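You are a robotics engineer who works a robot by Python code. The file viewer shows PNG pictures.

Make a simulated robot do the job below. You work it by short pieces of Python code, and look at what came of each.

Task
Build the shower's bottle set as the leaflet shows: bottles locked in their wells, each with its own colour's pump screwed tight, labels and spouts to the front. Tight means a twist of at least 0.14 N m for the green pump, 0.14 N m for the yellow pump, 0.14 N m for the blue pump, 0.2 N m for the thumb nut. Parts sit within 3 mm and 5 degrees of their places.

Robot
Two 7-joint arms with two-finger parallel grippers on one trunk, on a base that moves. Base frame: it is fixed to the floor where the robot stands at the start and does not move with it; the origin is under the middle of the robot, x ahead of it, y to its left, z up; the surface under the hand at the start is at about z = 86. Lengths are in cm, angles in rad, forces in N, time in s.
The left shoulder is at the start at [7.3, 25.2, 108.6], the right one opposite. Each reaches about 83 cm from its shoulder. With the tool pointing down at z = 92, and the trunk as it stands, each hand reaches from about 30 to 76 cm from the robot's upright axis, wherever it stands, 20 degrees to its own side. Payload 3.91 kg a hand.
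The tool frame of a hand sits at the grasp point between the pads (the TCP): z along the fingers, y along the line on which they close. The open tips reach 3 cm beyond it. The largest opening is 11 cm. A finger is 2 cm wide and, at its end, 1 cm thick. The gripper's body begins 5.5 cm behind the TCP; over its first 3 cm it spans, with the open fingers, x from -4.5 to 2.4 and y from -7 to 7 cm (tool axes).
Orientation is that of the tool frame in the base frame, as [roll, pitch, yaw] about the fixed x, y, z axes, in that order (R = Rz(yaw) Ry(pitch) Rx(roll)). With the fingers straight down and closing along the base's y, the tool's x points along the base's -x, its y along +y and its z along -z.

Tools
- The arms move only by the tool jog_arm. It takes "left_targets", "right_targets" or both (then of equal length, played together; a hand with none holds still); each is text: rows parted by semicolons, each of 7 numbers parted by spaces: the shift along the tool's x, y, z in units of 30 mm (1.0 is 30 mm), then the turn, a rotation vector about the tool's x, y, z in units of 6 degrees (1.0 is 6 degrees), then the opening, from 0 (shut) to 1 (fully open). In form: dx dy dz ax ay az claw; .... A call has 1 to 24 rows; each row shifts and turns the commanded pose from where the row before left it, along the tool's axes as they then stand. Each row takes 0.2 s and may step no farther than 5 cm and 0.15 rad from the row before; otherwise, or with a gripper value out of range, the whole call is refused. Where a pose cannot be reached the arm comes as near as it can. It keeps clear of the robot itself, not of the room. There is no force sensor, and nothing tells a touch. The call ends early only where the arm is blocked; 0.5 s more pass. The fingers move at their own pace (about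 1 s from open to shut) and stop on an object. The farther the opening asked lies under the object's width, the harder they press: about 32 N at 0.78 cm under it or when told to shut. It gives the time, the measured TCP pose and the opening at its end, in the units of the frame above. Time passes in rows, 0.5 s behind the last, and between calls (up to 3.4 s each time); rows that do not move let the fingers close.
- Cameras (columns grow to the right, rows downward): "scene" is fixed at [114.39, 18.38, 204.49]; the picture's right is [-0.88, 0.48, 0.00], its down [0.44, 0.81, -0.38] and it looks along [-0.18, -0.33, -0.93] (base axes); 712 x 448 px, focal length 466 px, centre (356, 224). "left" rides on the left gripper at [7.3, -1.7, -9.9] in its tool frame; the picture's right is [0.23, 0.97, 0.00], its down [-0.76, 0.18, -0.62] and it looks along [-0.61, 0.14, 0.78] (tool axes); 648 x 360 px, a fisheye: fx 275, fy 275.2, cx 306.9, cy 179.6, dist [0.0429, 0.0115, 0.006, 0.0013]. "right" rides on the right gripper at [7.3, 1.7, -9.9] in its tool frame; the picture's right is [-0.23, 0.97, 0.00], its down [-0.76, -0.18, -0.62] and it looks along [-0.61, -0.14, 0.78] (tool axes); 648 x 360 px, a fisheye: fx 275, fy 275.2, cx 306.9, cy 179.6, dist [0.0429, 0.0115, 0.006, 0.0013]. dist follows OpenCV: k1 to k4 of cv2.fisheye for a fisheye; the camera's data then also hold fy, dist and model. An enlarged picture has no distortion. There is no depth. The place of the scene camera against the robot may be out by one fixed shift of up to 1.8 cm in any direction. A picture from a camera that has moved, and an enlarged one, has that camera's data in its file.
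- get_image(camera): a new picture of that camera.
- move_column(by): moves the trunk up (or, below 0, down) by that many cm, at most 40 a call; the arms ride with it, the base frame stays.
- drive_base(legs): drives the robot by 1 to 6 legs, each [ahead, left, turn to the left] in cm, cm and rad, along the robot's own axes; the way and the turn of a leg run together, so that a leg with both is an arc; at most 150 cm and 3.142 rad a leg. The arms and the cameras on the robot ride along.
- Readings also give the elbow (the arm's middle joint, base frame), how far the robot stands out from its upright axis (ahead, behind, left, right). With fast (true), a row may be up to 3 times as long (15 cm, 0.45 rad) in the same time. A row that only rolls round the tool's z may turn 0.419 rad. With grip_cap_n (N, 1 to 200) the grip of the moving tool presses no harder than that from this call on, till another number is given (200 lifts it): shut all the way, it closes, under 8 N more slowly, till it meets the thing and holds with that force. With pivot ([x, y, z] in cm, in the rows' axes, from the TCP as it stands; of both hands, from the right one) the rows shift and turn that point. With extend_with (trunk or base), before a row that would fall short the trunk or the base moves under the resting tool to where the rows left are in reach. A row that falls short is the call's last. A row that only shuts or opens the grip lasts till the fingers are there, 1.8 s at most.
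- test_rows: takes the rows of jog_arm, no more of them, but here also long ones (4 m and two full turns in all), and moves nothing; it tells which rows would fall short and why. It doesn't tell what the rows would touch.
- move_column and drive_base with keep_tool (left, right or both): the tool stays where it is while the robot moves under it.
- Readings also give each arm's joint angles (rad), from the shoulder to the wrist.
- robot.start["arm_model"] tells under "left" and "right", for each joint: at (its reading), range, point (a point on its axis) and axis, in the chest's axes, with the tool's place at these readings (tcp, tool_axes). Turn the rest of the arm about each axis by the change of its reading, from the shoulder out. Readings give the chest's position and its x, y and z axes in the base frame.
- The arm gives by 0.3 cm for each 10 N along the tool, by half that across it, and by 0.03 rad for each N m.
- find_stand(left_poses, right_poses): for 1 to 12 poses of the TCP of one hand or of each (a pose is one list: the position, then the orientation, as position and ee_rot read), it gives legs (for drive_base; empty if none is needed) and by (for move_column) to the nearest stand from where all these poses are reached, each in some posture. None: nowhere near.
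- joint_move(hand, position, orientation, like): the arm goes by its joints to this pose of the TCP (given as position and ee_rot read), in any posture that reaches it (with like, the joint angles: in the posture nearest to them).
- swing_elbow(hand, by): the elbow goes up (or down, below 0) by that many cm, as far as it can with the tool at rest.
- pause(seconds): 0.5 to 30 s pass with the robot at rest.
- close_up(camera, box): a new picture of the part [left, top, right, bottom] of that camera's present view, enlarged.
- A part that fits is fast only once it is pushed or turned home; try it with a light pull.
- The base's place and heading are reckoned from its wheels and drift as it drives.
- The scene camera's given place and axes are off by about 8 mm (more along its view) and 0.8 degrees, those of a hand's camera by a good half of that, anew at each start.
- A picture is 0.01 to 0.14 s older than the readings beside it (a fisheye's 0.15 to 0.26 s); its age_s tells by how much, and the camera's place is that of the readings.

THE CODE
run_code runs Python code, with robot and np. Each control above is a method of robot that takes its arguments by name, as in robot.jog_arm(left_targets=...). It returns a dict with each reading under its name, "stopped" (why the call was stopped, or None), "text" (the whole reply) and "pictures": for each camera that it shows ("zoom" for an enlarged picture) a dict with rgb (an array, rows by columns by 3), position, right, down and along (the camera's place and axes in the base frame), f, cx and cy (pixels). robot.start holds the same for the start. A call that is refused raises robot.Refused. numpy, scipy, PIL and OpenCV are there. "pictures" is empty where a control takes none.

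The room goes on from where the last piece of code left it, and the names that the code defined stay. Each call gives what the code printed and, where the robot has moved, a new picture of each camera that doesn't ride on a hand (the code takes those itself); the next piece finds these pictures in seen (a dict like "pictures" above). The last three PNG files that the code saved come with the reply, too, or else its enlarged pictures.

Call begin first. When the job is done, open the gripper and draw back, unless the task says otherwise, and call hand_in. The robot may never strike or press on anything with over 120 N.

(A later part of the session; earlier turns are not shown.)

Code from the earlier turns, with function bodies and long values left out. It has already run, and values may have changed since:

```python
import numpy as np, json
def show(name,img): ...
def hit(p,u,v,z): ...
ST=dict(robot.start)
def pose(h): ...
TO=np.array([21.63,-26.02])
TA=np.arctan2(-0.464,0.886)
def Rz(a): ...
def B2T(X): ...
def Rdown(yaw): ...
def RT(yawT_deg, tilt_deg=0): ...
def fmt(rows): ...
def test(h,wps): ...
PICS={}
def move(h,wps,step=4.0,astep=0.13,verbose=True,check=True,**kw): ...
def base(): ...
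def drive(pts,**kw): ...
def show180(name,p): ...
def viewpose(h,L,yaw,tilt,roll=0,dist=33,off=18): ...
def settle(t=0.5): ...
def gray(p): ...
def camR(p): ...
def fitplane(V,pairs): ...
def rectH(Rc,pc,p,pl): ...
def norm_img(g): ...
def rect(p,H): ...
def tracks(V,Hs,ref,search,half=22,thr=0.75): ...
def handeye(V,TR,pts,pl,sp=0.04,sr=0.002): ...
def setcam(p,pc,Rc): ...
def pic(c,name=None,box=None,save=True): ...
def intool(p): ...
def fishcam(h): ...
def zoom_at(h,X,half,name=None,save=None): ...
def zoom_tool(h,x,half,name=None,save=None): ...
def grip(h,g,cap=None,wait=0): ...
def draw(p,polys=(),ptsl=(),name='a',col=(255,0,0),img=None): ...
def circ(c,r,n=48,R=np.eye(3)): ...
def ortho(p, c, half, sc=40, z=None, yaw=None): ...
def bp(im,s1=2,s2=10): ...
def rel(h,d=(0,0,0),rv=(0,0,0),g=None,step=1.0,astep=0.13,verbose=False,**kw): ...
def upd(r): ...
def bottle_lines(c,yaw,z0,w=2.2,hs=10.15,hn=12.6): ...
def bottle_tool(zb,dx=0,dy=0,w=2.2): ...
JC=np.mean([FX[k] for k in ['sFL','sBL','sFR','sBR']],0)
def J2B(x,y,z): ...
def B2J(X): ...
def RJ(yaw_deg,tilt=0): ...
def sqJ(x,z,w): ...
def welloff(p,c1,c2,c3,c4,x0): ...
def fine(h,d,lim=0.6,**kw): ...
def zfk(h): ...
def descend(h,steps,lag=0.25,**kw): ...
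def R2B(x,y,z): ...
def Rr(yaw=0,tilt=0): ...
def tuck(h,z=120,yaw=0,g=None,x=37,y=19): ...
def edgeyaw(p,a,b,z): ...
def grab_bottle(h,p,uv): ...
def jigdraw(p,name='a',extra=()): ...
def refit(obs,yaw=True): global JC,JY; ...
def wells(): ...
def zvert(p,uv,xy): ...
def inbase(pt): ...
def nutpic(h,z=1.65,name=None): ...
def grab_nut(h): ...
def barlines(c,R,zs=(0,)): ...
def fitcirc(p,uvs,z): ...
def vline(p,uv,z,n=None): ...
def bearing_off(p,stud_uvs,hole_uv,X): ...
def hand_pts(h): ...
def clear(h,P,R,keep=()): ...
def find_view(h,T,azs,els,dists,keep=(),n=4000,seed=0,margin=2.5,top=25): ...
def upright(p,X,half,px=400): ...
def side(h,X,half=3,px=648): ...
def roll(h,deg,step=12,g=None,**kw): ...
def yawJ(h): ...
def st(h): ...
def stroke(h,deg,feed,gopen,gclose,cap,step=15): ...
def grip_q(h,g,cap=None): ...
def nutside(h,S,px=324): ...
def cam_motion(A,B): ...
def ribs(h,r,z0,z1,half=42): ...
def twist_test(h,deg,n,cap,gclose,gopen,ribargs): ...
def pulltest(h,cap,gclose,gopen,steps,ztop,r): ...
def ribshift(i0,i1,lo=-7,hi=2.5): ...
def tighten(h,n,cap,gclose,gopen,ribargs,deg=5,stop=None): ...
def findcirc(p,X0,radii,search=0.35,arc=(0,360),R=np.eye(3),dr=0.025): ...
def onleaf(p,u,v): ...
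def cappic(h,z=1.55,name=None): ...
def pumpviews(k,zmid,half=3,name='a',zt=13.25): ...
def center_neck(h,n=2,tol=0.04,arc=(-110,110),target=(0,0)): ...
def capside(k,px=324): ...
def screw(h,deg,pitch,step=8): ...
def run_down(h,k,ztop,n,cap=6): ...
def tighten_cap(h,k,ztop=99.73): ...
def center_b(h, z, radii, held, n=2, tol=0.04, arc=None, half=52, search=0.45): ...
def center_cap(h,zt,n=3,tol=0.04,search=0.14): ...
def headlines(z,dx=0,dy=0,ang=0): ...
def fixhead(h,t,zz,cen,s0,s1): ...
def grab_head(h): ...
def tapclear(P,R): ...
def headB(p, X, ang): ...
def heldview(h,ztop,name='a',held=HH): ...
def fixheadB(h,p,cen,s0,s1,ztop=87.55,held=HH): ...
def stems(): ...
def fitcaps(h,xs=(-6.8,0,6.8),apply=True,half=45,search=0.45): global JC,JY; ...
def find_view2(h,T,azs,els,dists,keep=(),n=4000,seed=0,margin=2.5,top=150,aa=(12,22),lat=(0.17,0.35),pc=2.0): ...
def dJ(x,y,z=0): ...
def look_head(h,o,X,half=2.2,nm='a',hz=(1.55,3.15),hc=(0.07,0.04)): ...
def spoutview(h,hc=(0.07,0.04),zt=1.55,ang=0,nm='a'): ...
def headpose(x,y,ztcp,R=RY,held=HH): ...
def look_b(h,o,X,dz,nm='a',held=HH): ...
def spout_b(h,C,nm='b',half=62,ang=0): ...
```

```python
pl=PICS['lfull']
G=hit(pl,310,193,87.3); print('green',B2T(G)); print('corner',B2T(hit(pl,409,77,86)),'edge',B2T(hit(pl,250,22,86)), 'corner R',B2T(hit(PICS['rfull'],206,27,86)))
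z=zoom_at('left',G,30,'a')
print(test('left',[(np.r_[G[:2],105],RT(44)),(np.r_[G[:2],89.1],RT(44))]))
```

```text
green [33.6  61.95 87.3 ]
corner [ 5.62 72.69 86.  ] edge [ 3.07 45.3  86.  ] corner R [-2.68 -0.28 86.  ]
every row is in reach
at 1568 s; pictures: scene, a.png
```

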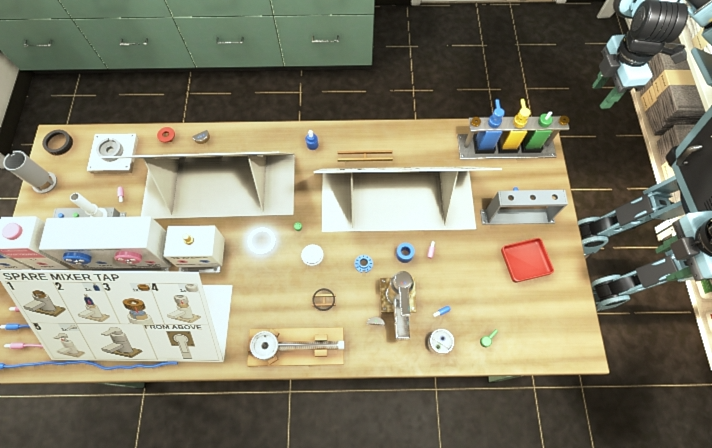

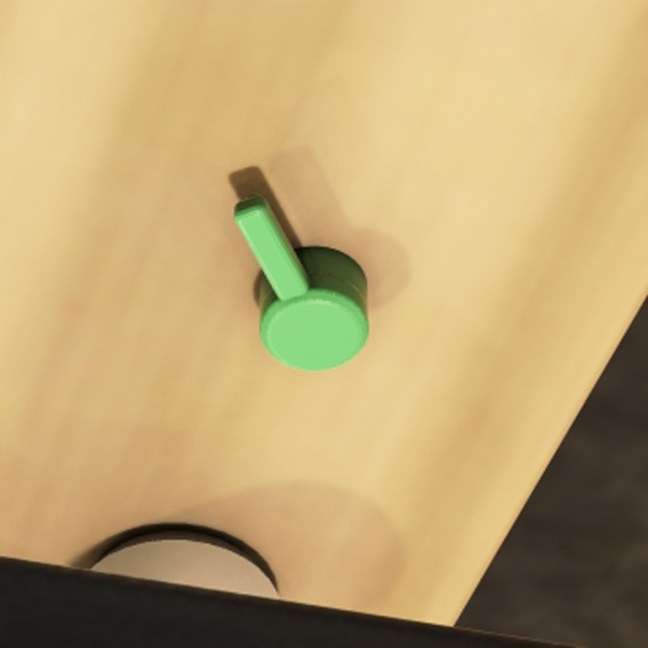

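```python
G=hit(z,314,330,87.55); Sp=hit(z,250,212,87.45); sa=np.arctan2(*(Sp-G)[[1,0]]); print('spout dir T',np.degrees(sa-TA)%360,'len',np.linalg.norm(Sp-G))
C0=hit(PICS['rfull'],206,27,86); C1=hit(pl,409,77,86)
RG=RT(np.degrees(sa-TA)-180)
move('left',[(np.r_[G[:2]-(RG@[4,0,0])[:2]*-1,112],RG,4.5/11),(np.r_[G[:2],96],RG)],step=3)
settle(); pic('left','lfull')
zz=zfk('left')-87.55; t=intool(zoom_tool('left',[1.3,0,zz],50)); draw(t,headlines(zz),name='a')
```

```text
spout dir T 215.731941530525 len 3.8290140668470194
left T [34.06 61.53 96.04] err [-0.02 -0.29  0.04] rot [-0.2  -0.09 -0.32] w 4.55 q [1.717, 0.319, -1.74, 0.609, 1.686, -1.388, 0.915]
at 1572 s; pictures: scene, lfull.png, a.png
```

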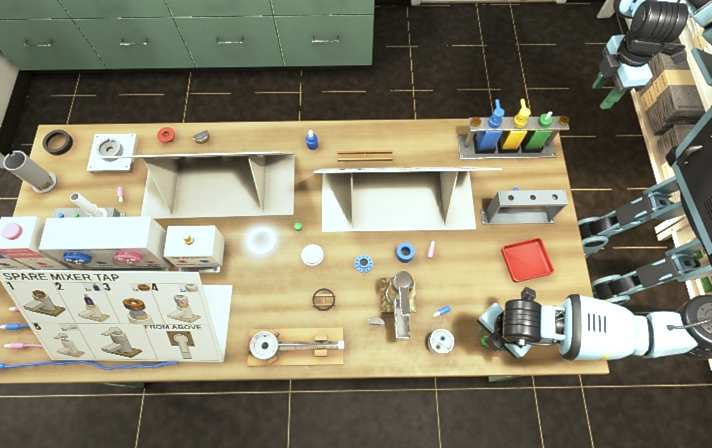

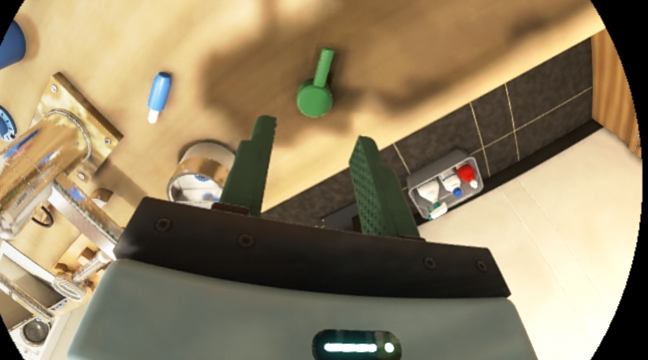

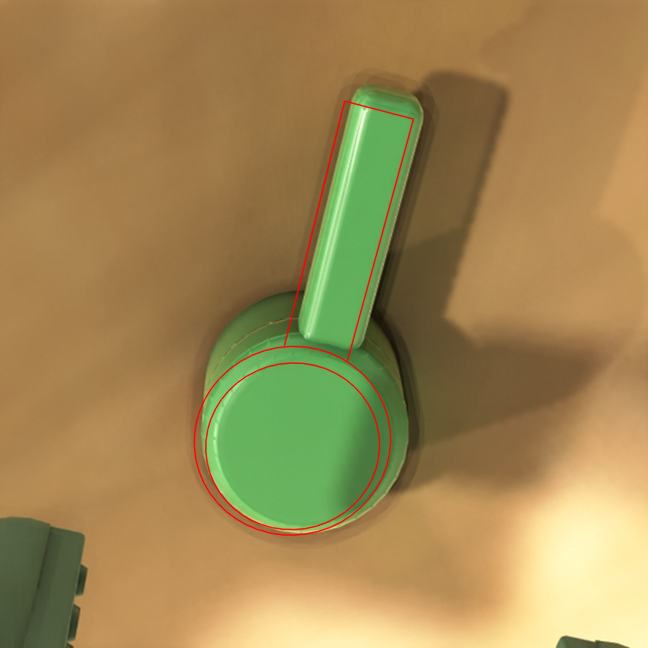

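```python
fixhead('left',t,zz,(306,440),(335,335),(388,110))
rel('left',(0,0,-(zfk('left')-91.5)),step=1.5); settle(); st('left')
zz=zfk('left')-87.55; t=intool(zoom_tool('left',[1.3,0,zz],58)); x=findcirc(t,[0,0,zz],[1.08],search=0.35); print(x); draw(t,headlines(zz),name='a')
```

```text
[0.15 0.14 8.47] [-1.65 -0.69]
left J [15.36 55.48 91.53] z 91.50 yaw 41.68 q7 0.885 w 4.55
[0.03 0.01 3.95]
at 1574 s; pictures: scene, a.png
```

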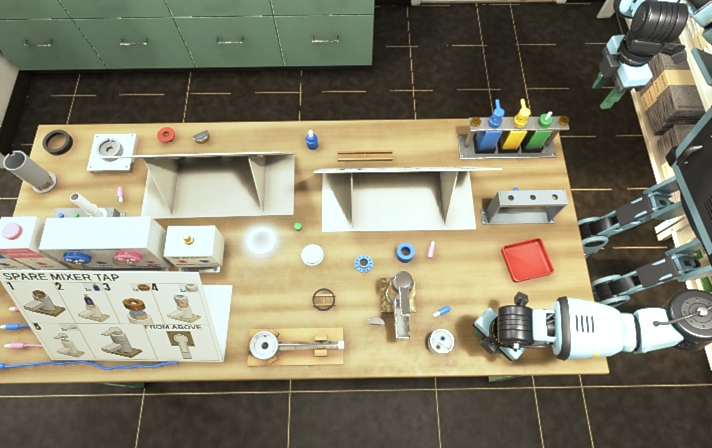

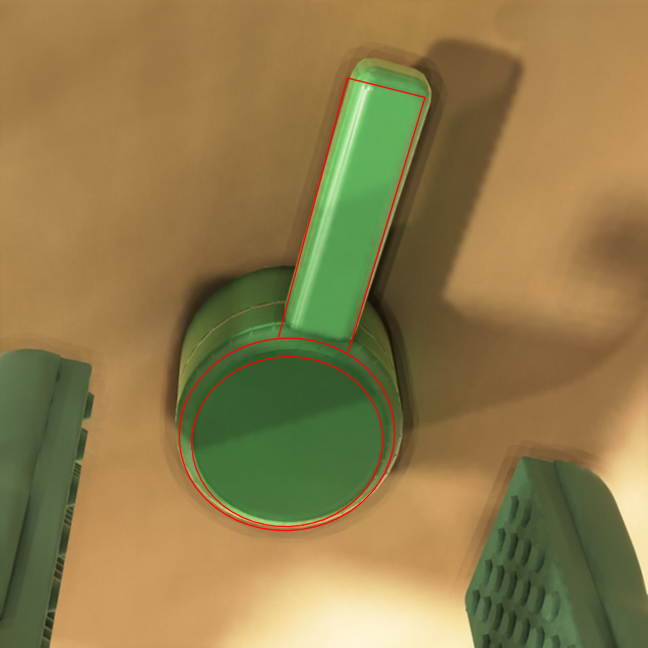

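```python
rel('left',(0,0,-(zfk('left')-89.7)),step=0.8); settle()
descend('left',[0.25,zfk('left')-0.25-89.17],lag=0.15); settle(); st('left')
zz=zfk('left')-87.55; t=intool(zoom_tool('left',[1.3,0,zz],66)); x=findcirc(t,[0,0,zz],[1.08],search=0.35); print(x); draw(t,headlines(zz),name='a')
```

```text
cmd 89.48 z 89.44 lag -0.04
cmd 89.17 z 89.17 lag 0.00
left J [15.4  55.51 89.19] z 89.18 yaw 41.68 q7 0.820 w 4.55
[-0.05  0.08  1.63]
at 1577 s; pictures: scene, a.png
```

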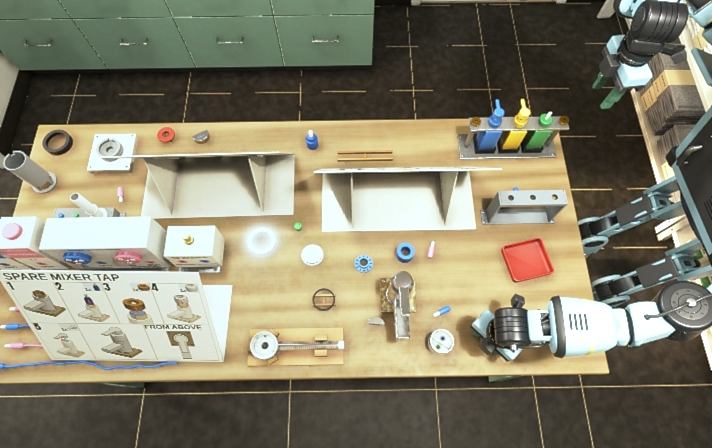

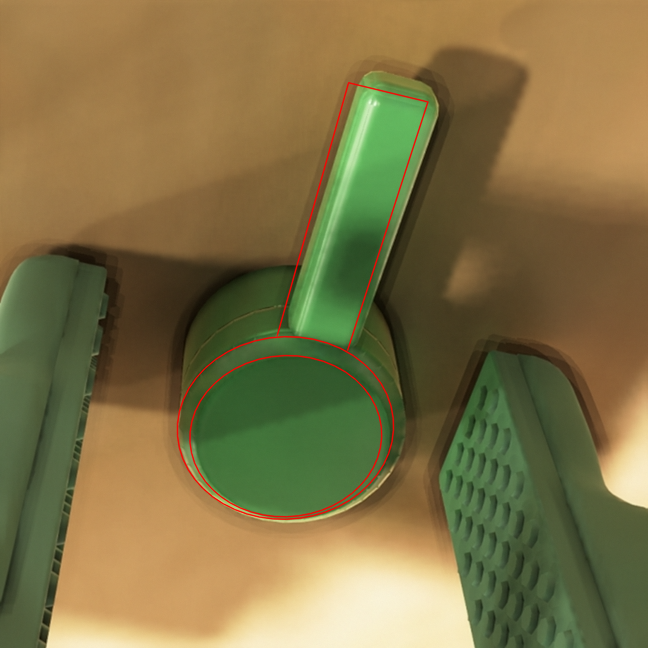

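```python
R=pose('left')[1]; fine('left',np.r_[(R@[-0.03,0.07,0])[:2],-0.03]); settle()
t,zzG=grab_head('left'); print(zzG)
```

```text
left width 2.93
left width 2.56
left width 2.55
left T [33.84 61.91 92.22] w 2.55
1.5554741554921776
at 1582 s; pictures: scene, a.png
```

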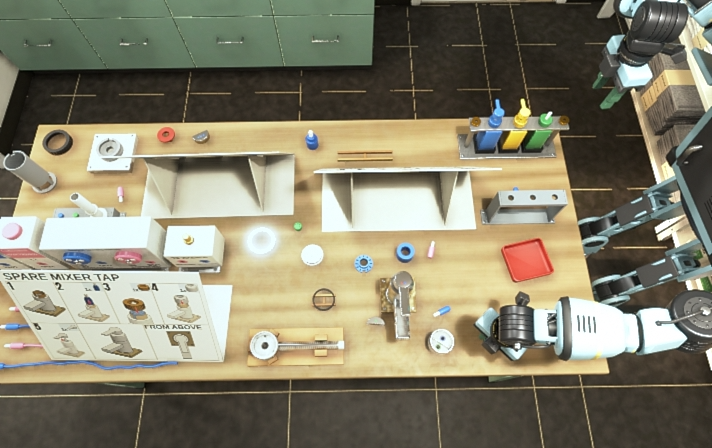

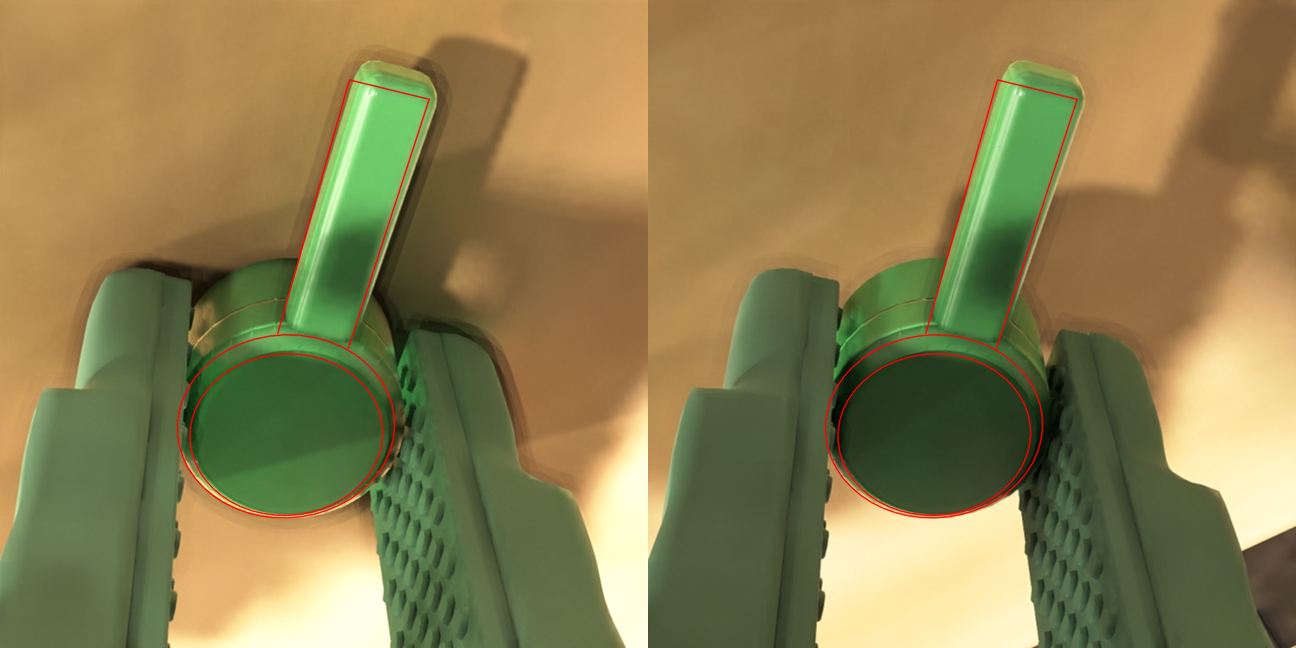

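```python
P,R=pose('left')
move('left',[(np.r_[P[:2],104],R),(np.r_[P[:2]-Rz(TA)[:2,0]*10,114],R),(R2B(35,20,120),Rr(0))],step=2.5,astep=0.1)
TO_old,TA_old=np.array(TO,float).copy(),TA
TO=np.array(C0[:2]); TA=float(np.arctan2(*(C1-C0)[[1,0]])-np.pi/2); print(np.degrees(TA-TA_old),base())
pr=PICS['rfull']
print('green cap',B2T(hit(pr,265,101,99.7)),'nut',B2T(hit(pr,256,62,99.2)))
print(ST['stands out'])
drive([(0,),(-31,-42)])
```

```text
left T [  4.18  55.24 119.9 ] err [ 0.06  0.08 -0.1 ] rot [ 0.11  0.01 -0.32] w 2.55 q [2.251, 0.869, -1.573, 2.133, 1.997, -1.7, 1.286]
-6.482454060616729 (np.float64(-32.25823059018334), np.float64(32.3951281557046), np.float64(5.819481297286061))
green cap [ 8.97  9.75 99.7 ] nut [ 4.27  9.56 99.2 ]
[39.7, 28.0, 55.0, 54.9]
base [-30.6 -41.9  -0.2] stopped None stands out [39.6, 28.0, 54.9, 55.0]
at 1594 s; pictures: scene
```

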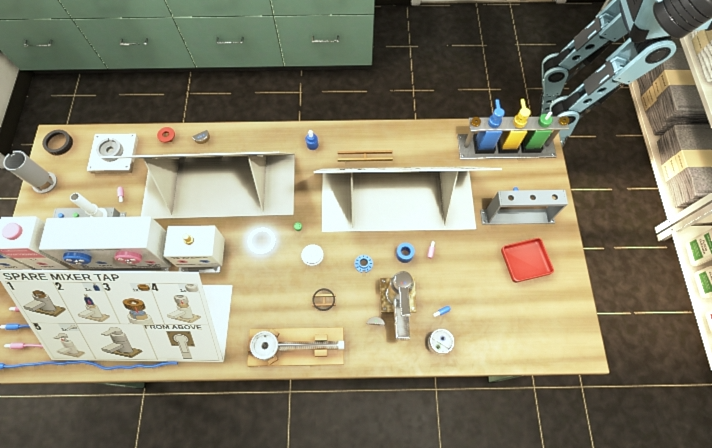

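```python
drive([(8,-42),(90,)])
settle(); pl=pic('left','lfull'); pr=pic('right','rfull')
```

```text
base [  7.9 -42.3  91.2] stopped None stands out [39.7, 28.0, 55.1, 54.9]
at 1601 s; pictures: scene, lfull.png, rfull.png
```

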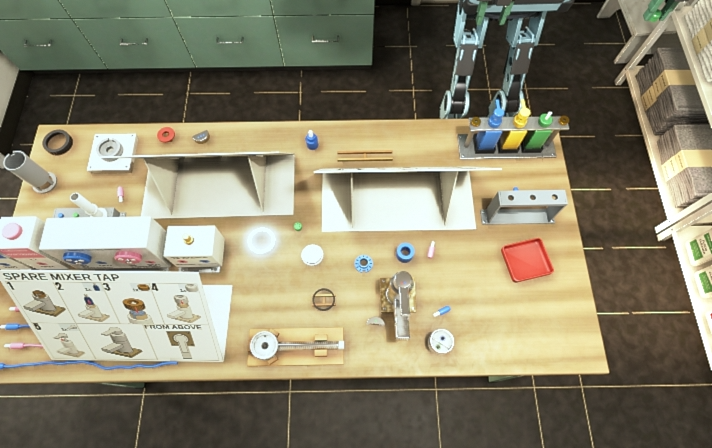

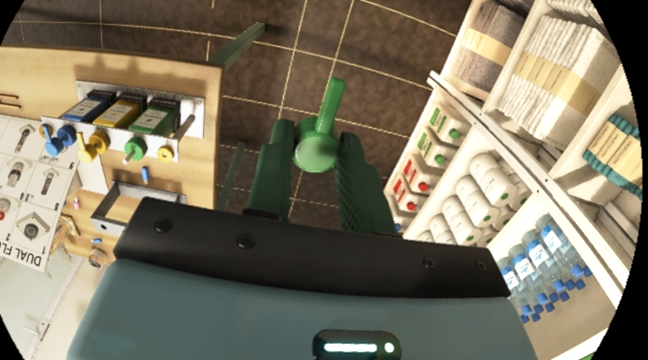

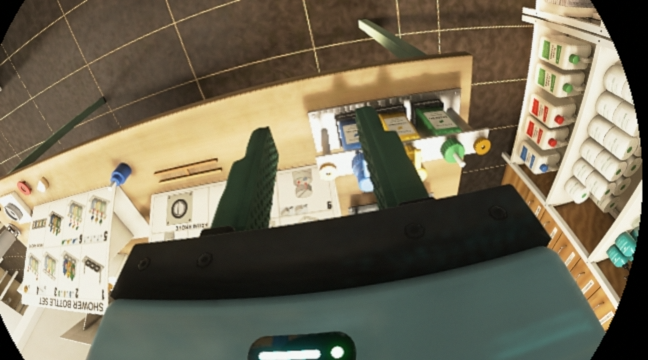

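```python
Ca=hit(pl,221,67,86); Cb=hit(pr,473,55,86); E=hit(pr,200,97,86); print(B2T(Ca),B2T(Cb),B2T(E),B2T(hit(pl,20,47,86)))
TO=((Ca+Cb)/2)[:2]; TA=float(np.arctan2(*(E-Cb)[[1,0]])); print(base())
nl=hit(pr,483,147,99.2); nr=hit(pr,328,171,99.2); print(B2T(nl),B2T(nr))
JC=np.r_[((nl+nr)/2)[:2],JC[2]]; JY=float(np.arctan2(*(nr-nl)[[1,0]])); print(B2T(JC),np.degrees(JY-TA))
drive([(90,),(15,-30)])
settle(); move('left',[(J2B(-8,-2,116),RJ(90))],step=2.5); settle()
z=zoom_at('left',J2B(0,0,100),150); jigdraw(z,'a',stems())
```

```text
[ 0.11 -0.83 86.  ] [-0.12 -0.41 86.  ] [48.07 -1.45 86.  ] [45.33 -0.21 86.  ]
(np.float64(8.833766034774293), np.float64(-41.46960103593308), np.float64(92.42372895198386))
[ 4.19 10.27 99.2 ] [27.83 10.6  99.2 ]
[16.01 10.43 86.93] 0.7927909859592068
base [ 15.5 -29.9  90. ] stopped None stands out [39.6, 28.0, 55.1, 54.9]
left T [  8.07   8.18 115.96] err [-0.05 -0.14 -0.04] rot [ 0.09 -0.17  0.06] w 2.55 q [2.147, 0.459, -1.618, 1.923, 1.897, -1.564, 1.468]
at 1606 s; pictures: scene, a.png
```

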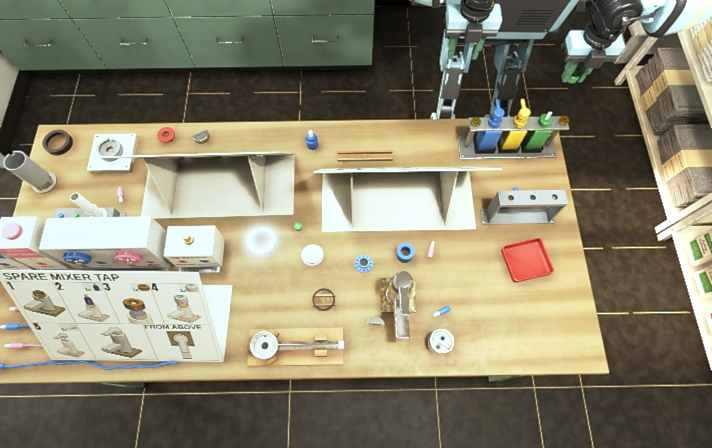

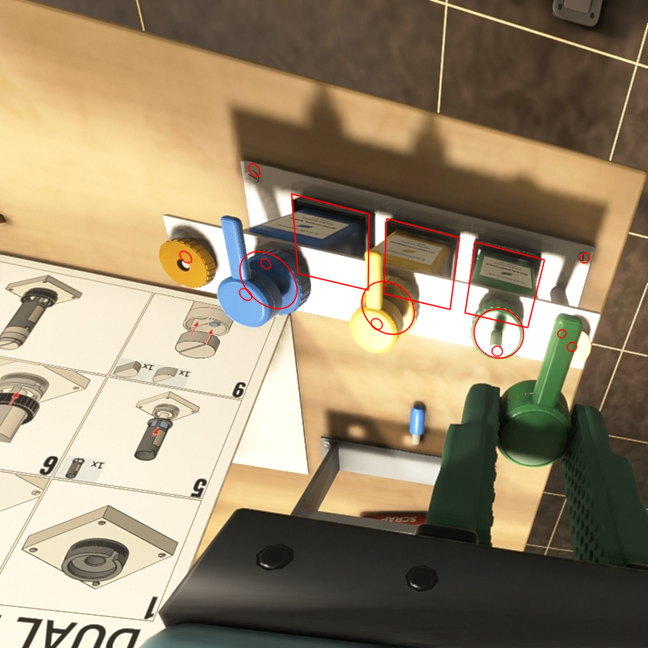

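```python
refit([(z,(13,-3.28,86.8),(255,176)),(z,(-13,-3.28,86.8),(583,258)),(z,(11.67,0,99.2),(184,265)),(z,(6.8,0,102.8),(243,301)),(z,(0,0,102.8),(374,331)),(z,(-6.8,0,102.3),(497,350))])
move('left',[(J2B(-6.8,0,112),RJ(90)),(J2B(-6.8,0,108.5),RJ(90))],step=1.5); settle()
p=zoom_at('left',J2B(-6.8,0,101),60); X=findcirc(p,J2B(-6.8,0,99.62),[1.52],search=0.45); print(B2J(X)); draw(p,[circ(X,1.52),circ(np.r_[X[:2],102.28],0.3)]+[np.array([J2B(-12,y,97.6),J2B(8,y,97.6)]) for y in(-2.1,2.1)],name='a')
grip('right',0.9,200)
VR2=find_view2('right',J2B(-6.8,0,102.6),(158,172),(14,24),(26,33),keep=[(J2B(-6.8,0,0),2.5,101),(J2B(-6.8,0,0),9,108),(J2B(-6.8,-8,0),5,111)],margin=3.5,pc=3,aa=(12,25),lat=(0,0.15))
```

```text
jig [16.   10.63 86.93] 1.67 shift [0.11 0.17] res [-1.  -0.   0.5 -0.5  0.4 -0.4 -0.2  1.   0.6 -1.5 -0.4  1.5]
left T [  9.11  10.61 108.41] err [ 0.02  0.19 -0.09] rot [0.02 0.03 0.16] w 2.55 q [2.032, 0.414, -1.717, 1.874, 1.754, -1.459, 1.464]
[-6.71 -0.07 99.62]
right width 9.9
view [ 29.78   4.88 106.  ] J [ 13.61  -6.15 106.  ] z axis [-0.99  0.12 -0.08] x axis [-0.14 -0.72  0.68] az el [158.12  18.42] D 33.0 path clearance 4.1
at 1609 s; pictures: scene, a.png
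```

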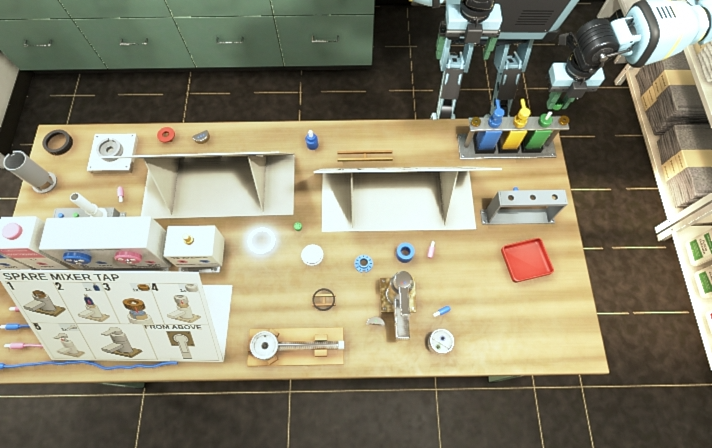

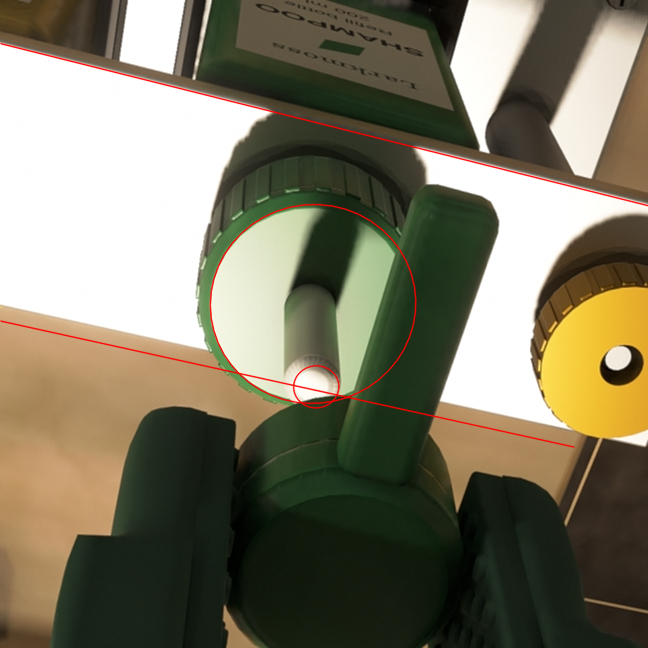

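```python
move('right',[(VR2[0]+[0,0,9]+dJ(5,0),VR2[1]),(VR2[0]+dJ(2,0,0.7),VR2[1])],step=2.5,astep=0.1)
P,R=pose('left'); fine('left',np.r_[(X-P-R@[0.03,0.05,0])[:2],-(zfk('left')-106.4)],step=0.7); settle(); st('left')
sv,t2=look_head('left','right',J2B(-6.8,0,102.8),hc=(0.03,0.05))
x=findcirc(t2,[0,0,1.55],[1.1],search=0.2); print('head top',x); x=findcirc(t2,[0,0,zfk('left')-99.62],[1.52],search=0.3); print('cap',x)
```

```text
right T [ 31.87   4.92 106.77] err [ 0.06 -0.07  0.07] rot [-0.    0.16 -0.03] w 9.9 q [1.377, 1.323, -1.611, 2.18, -0.002, 0.567, -2.852]
left J [ -6.65   0.   106.22] z 106.29 yaw 90.16 q7 1.480 w 2.55
head top [0.03 0.04 1.55]
cap [0.03 0.04 6.67]
at 1615 s; pictures: scene, a.png
```

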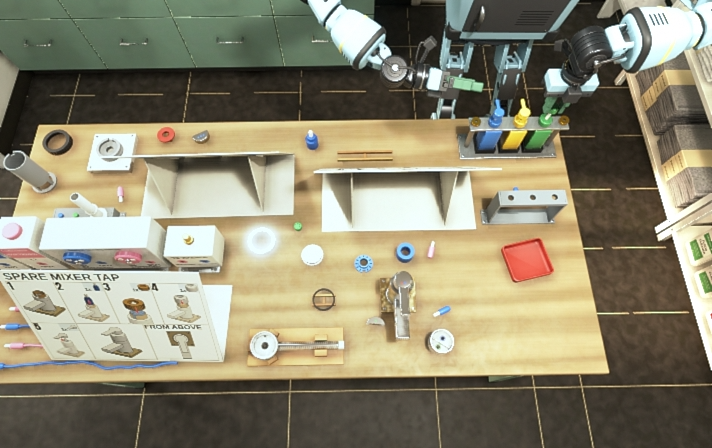

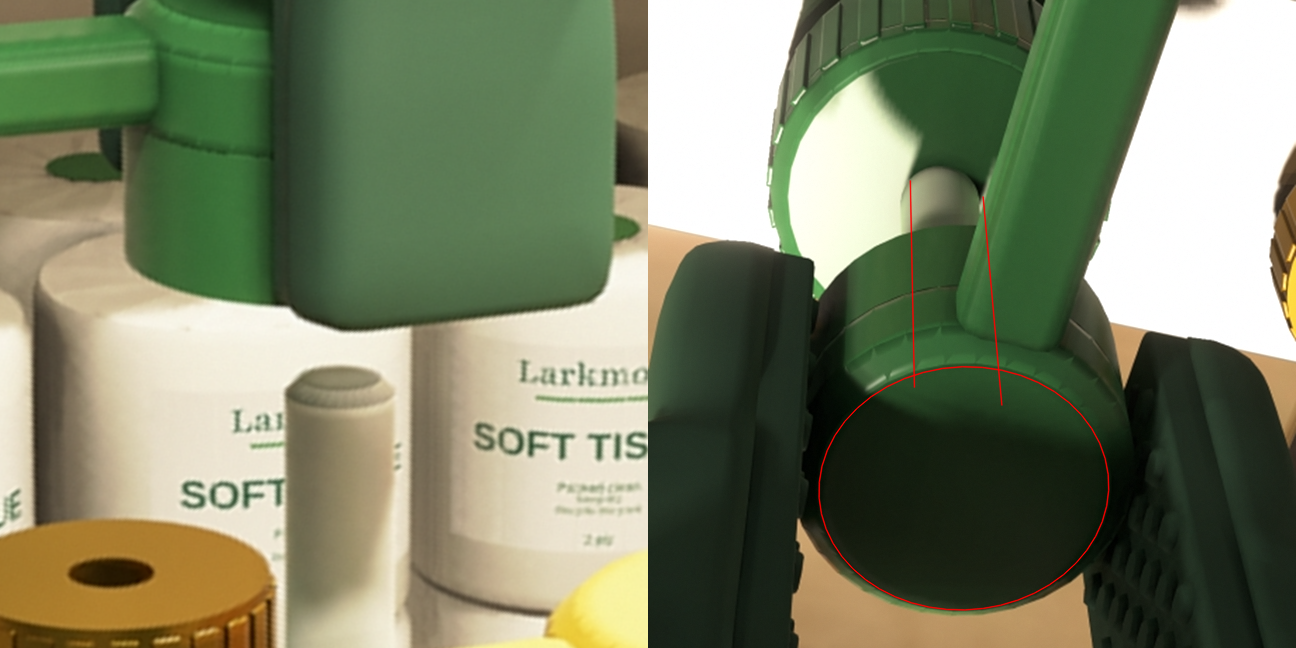

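```python
fine('left',dJ(0.05,0.165,-0.6),step=0.4); settle(); st('left')
sv,t2=look_head('left','right',J2B(-6.8,0,102.4),hc=(0.03,0.05))
t=spoutview('left',hc=(0.03,0.05),nm='b')
```

```text
left J [ -6.73   0.22 105.77] z 105.75 yaw 90.16 q7 1.480 w 2.55
at 1616 s; pictures: scene, a.png, b.png
```

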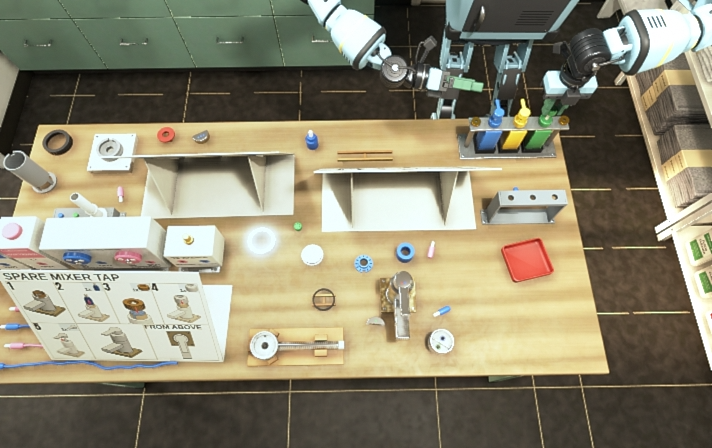

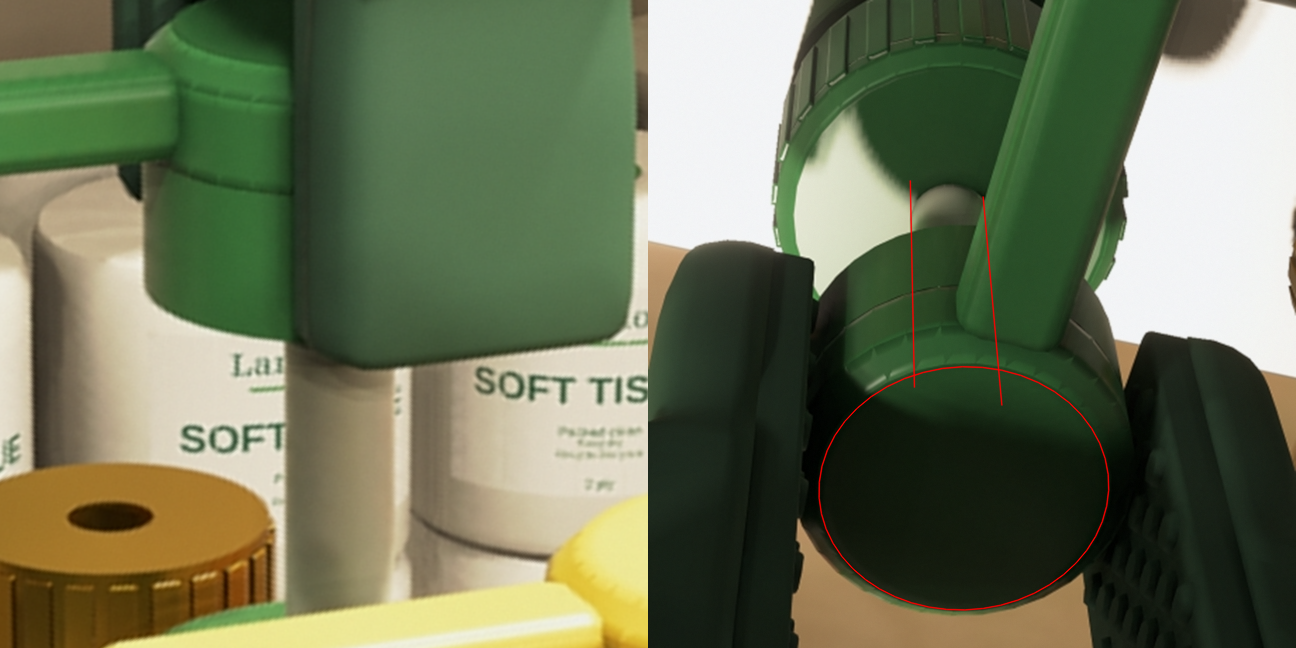

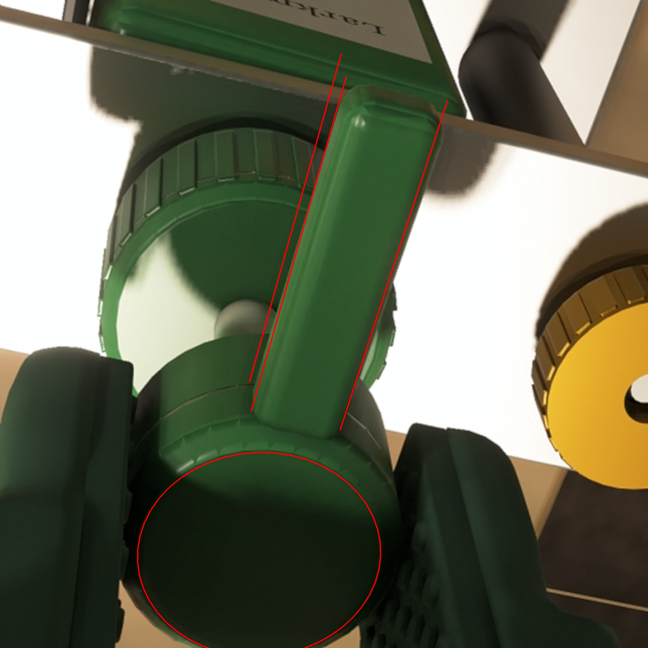

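```python
fine('left',dJ(-0.01,0.04,-0.15),step=0.4)
descend('left',[0.2,0.2,0.2,0.2],lag=0.22); settle(); st('left')
sv,t2=look_head('left','right',J2B(-6.8,0,101.8),hc=(0.03,0.05))
```

```text
cmd 105.40 z 105.34 lag -0.06
cmd 105.20 z 105.30 lag 0.10
cmd 105.00 z 105.11 lag 0.11
cmd 104.80 z 104.97 lag 0.17
left J [ -6.58   0.17 105.05] z 105.00 yaw 90.16 q7 1.480 w 2.55
at 1619 s; pictures: scene, a.png
```

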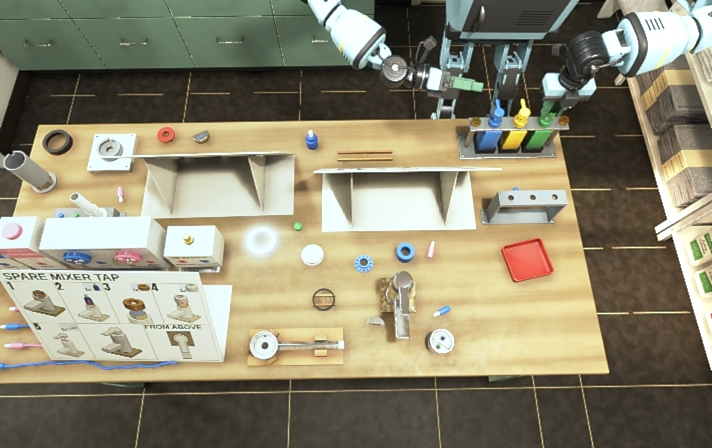

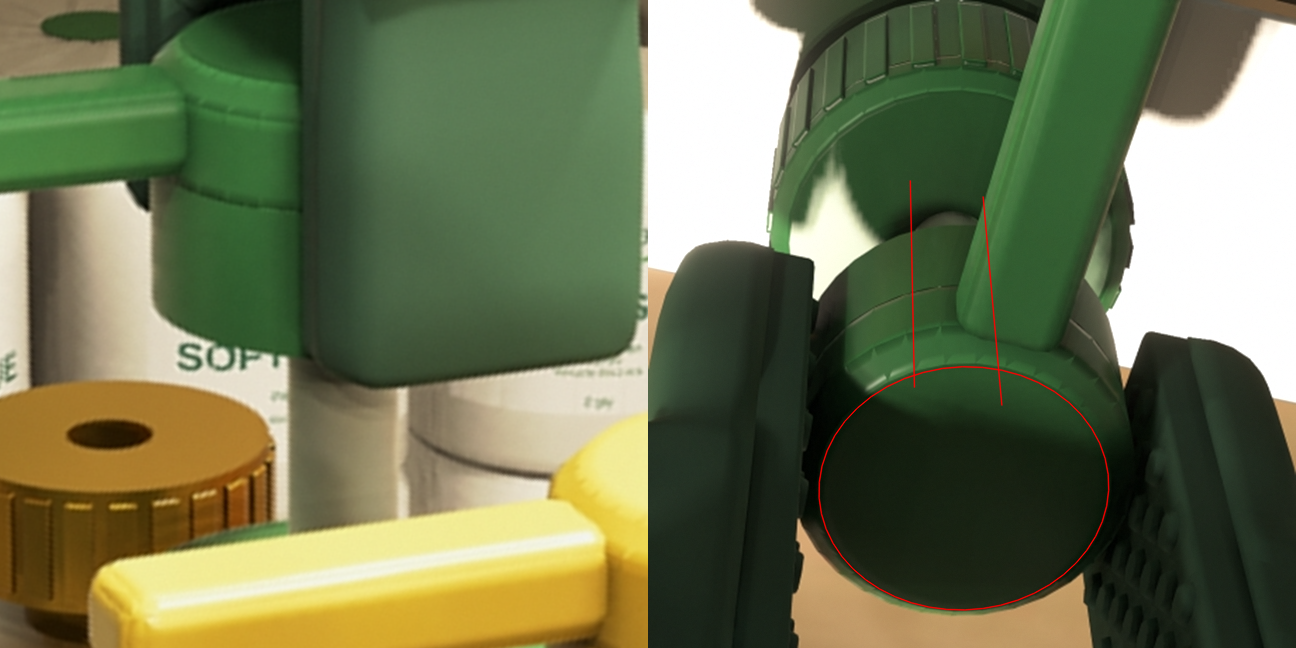

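```python
grip('left',1.6/11,28,wait=2); settle(); st('left')
descend('left',[0.2,0.2,0.15,0.15,0.15,0.15,0.15],lag=0.6); settle(); st('left')
sv,t2=look_head('left','right',J2B(-6.8,0,101.8),hc=(0.03,0.05))
```

```text
left width 2.5
left J [ -6.57   0.17 105.04] z 104.99 yaw 90.16 q7 1.482 w 2.50
cmd 104.79 z 104.82 lag 0.03
cmd 104.59 z 104.77 lag 0.18
cmd 104.44 z 104.50 lag 0.07
cmd 104.29 z 104.40 lag 0.11
cmd 104.14 z 104.37 lag 0.23
cmd 103.99 z 104.33 lag 0.34
cmd 103.84 z 104.33 lag 0.49
left J [ -6.54   0.2  104.35] z 104.35 yaw 90.16 q7 1.484 w 2.50
at 1625 s; pictures: scene, a.png
```

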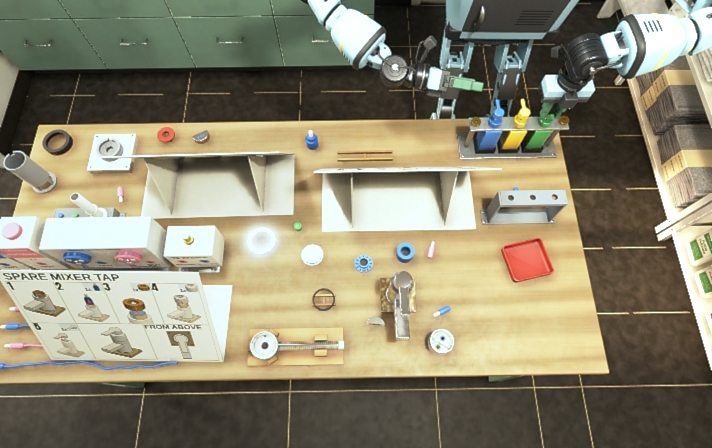

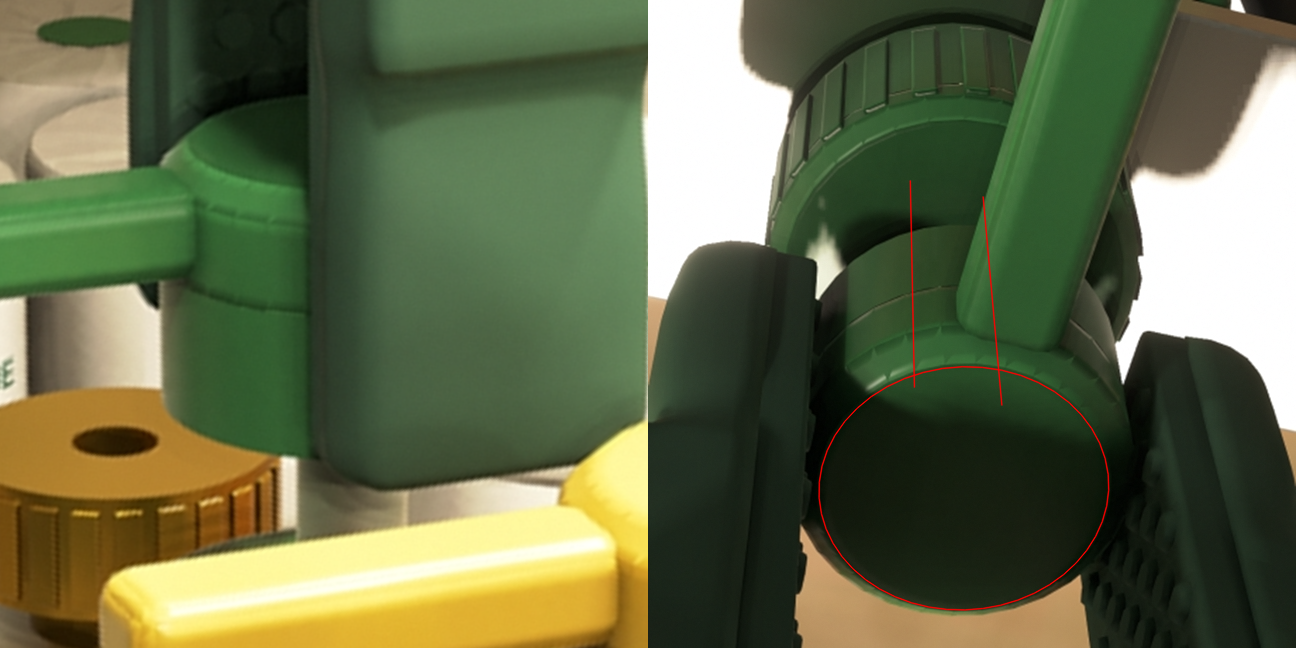

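```python
s1=side('right',J2B(-6.8,0,101.3),2.8)['rgb']
for d in (0.35,0.35,0.15,0.15,0.1):
    rel('left',(0,0,d),step=0.3); print('up',d,'z %.2f'%zfk('left'))
settle(); s2=side('right',J2B(-6.8,0,101.3),2.8)['rgb']
show('a',np.hstack([s1,s2]))
```

```text
up 0.35 z 104.37
up 0.35 z 104.46
up 0.15 z 104.52
up 0.15 z 104.57
up 0.1 z 104.57
at 1628 s; pictures: scene, a.png
```

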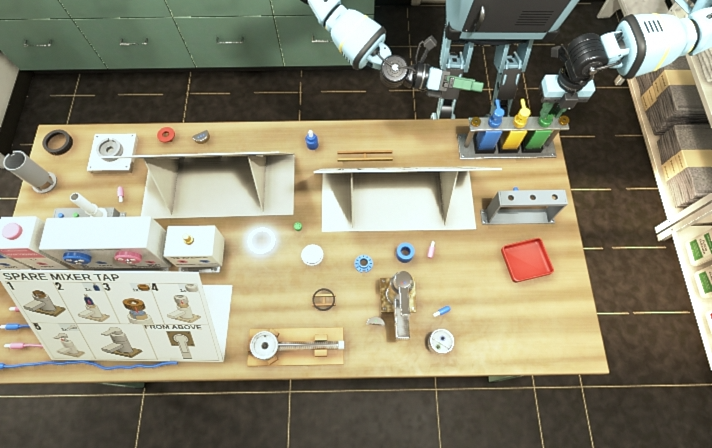

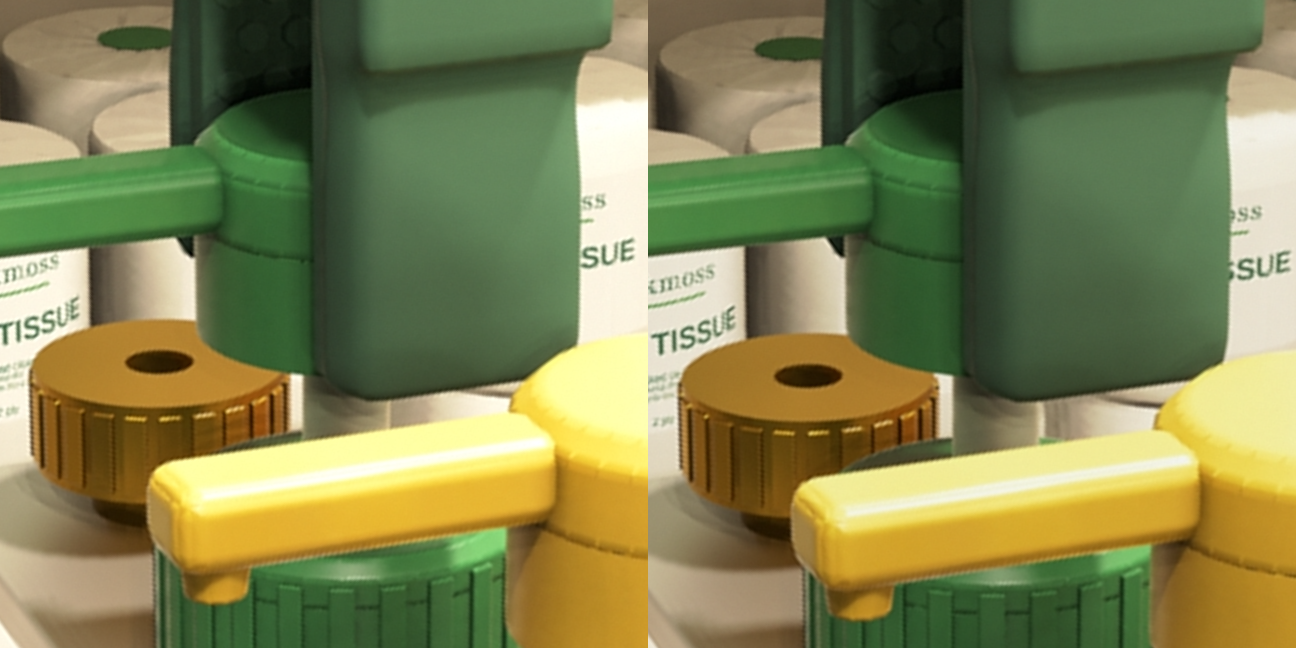

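```python
for d in (-0.4,-0.35,-0.35,0.65):
    rel('left',(0,0,d),step=0.3); print(d,'z %.2f'%zfk('left'))
grip('left',4.2/11,wait=3)
rel('left',(0,0,5),step=1.5); settle(); st('left')
s2=side('right',J2B(-2,0,100.5),6.5)['rgb']; show('a',s2)
z=zoom_at('left',J2B(-6.8,-1,102),70); X=findcirc(z,J2B(-6.75,0.1,102.75),[1.03],search=0.4); print(B2J(X)); draw(z,headB(z,X,JY-np.pi/2)+[np.array([J2B(-12,y,97.6),J2B(8,y,97.6)]) for y in(-2.1,2.1)],name='b')
```

```text
-0.4 z 104.59
-0.35 z 104.37
-0.35 z 104.31
0.65 z 104.27
left width 4.2
left J [ -6.58   0.29 109.42] z 109.37 yaw 90.16 q7 1.464 w 4.20
[ -6.73   0.09 102.75]
at 1633 s; pictures: scene, a.png, b.png
```

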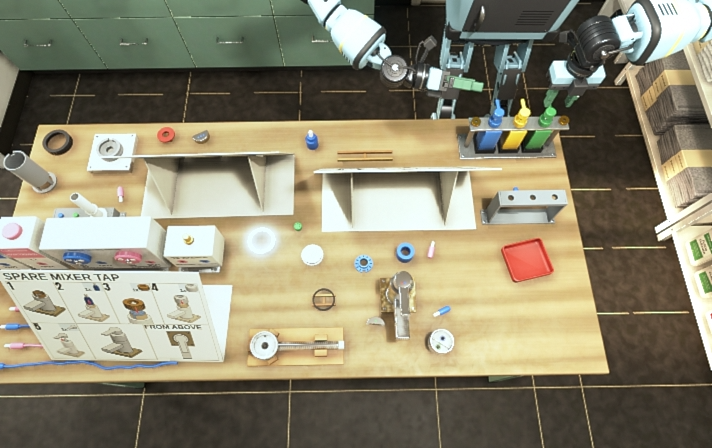

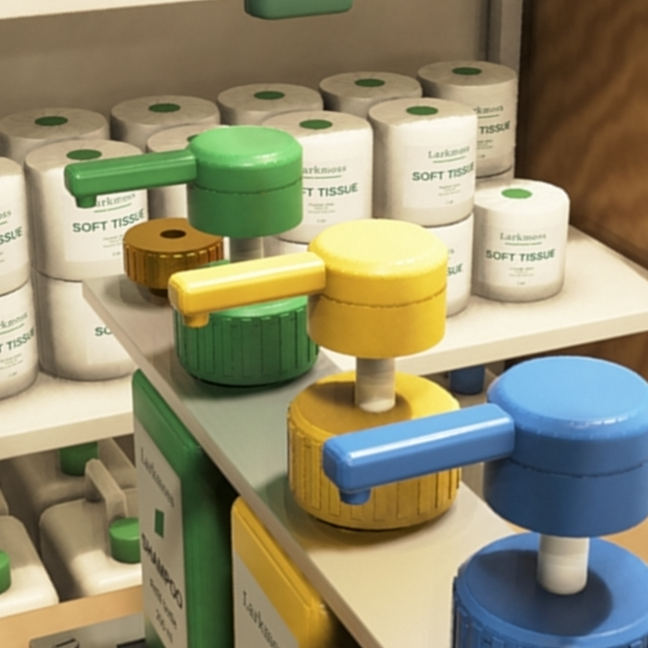

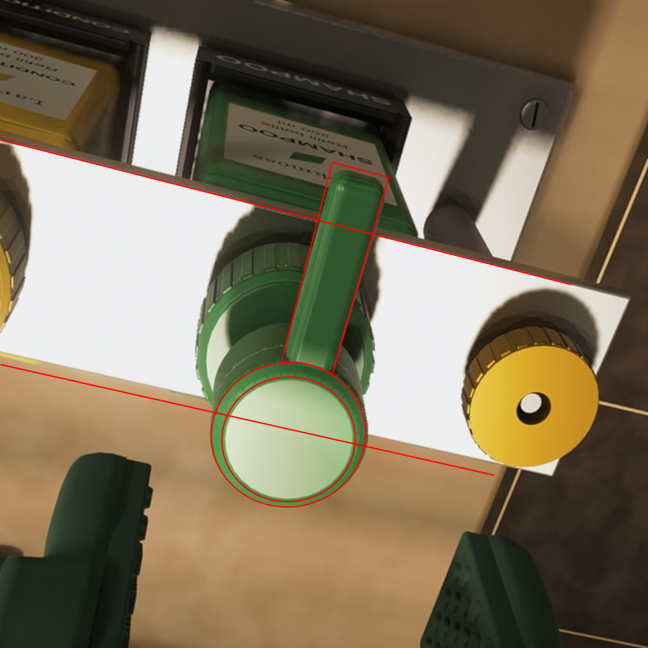

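```python
move('left',[(J2B(-6.8,0,116),RJ(90)),(R2B(35,20,120),Rr(0),1.0)],step=3)
P,R=pose('right'); move('right',[(P+[0,0,9]+dJ(5,0),R),(R2B(35,-20,120),Rr(0),1.0)],step=2.5,astep=0.1)
drive([(8,-46)])
VF=find_view2('right',J2B(0,0,97),(84,96),(8,24),(30,36),keep=[(J2B(x,-2,0),4,90) for x in(-6.8,0,6.8)],margin=5,pc=4,aa=(14,22),lat=(0,0.1),n=6000,top=400)
```

```text
left T [ -4.4    5.07 119.92] err [-0.01 -0.11 -0.08] rot [ 0.19 -0.03 -0.2 ] w 10.98 q [2.251, 0.846, -1.559, 2.133, 1.998, -1.702, 1.311]
right T [ 35.48   5.26 120.07] err [0.01 0.14 0.07] rot [ 0.07 -0.01  0.26] w 11.0 q [2.222, 0.871, -1.534, 2.129, -1.154, 1.724, -1.847]
base [  7.5 -45.9  90.1] stopped None stands out [39.6, 28.0, 54.5, 55.2]
view [ 16.71  -5.1  107.12] J [  0.25 -15.74 107.12] z axis [-0.14  0.71 -0.69] x axis [-0.1  -0.71 -0.7 ] az el [87.6  23.53] D 30.5 path clearance 6.9
at 1643 s; pictures: scene
```

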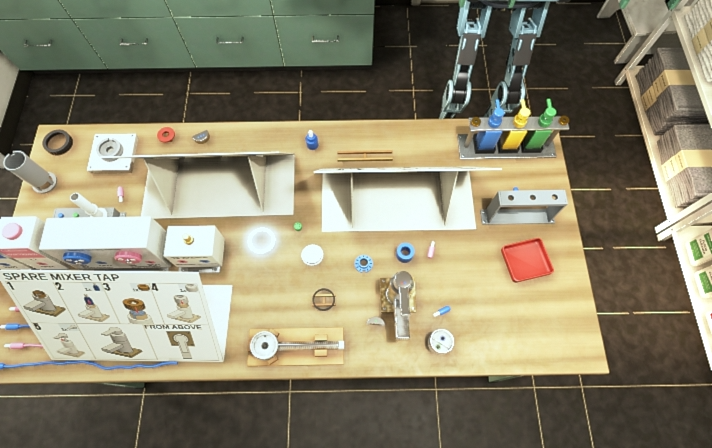

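```python
move('right',[(VF[0]+[0,0,5],VF[1]),VF],step=2.5,astep=0.1); settle()
f=side('right',J2B(0,0,95.5),15,px=900); show('a',f['rgb'])
ims=[side('right',J2B(x,0,100),4.2,px=430)['rgb'] for x in(-8.8,0,8.8)]; show('b',np.hstack(ims))
ims=[side('right',J2B(x,-1.5,91.5),5.5,px=430)['rgb'] for x in(-6.8,0,6.8)]; show('c',np.hstack(ims))
```

```text
right T [ 16.75  -5.   107.28] err [0.09 0.05 0.16] rot [-0.09  0.23  0.21] w 11.0 q [1.943, 0.607, -1.822, 2.402, -2.435, 1.447, -1.182]
at 1647 s; pictures: scene, a.png, b.png, c.png
```

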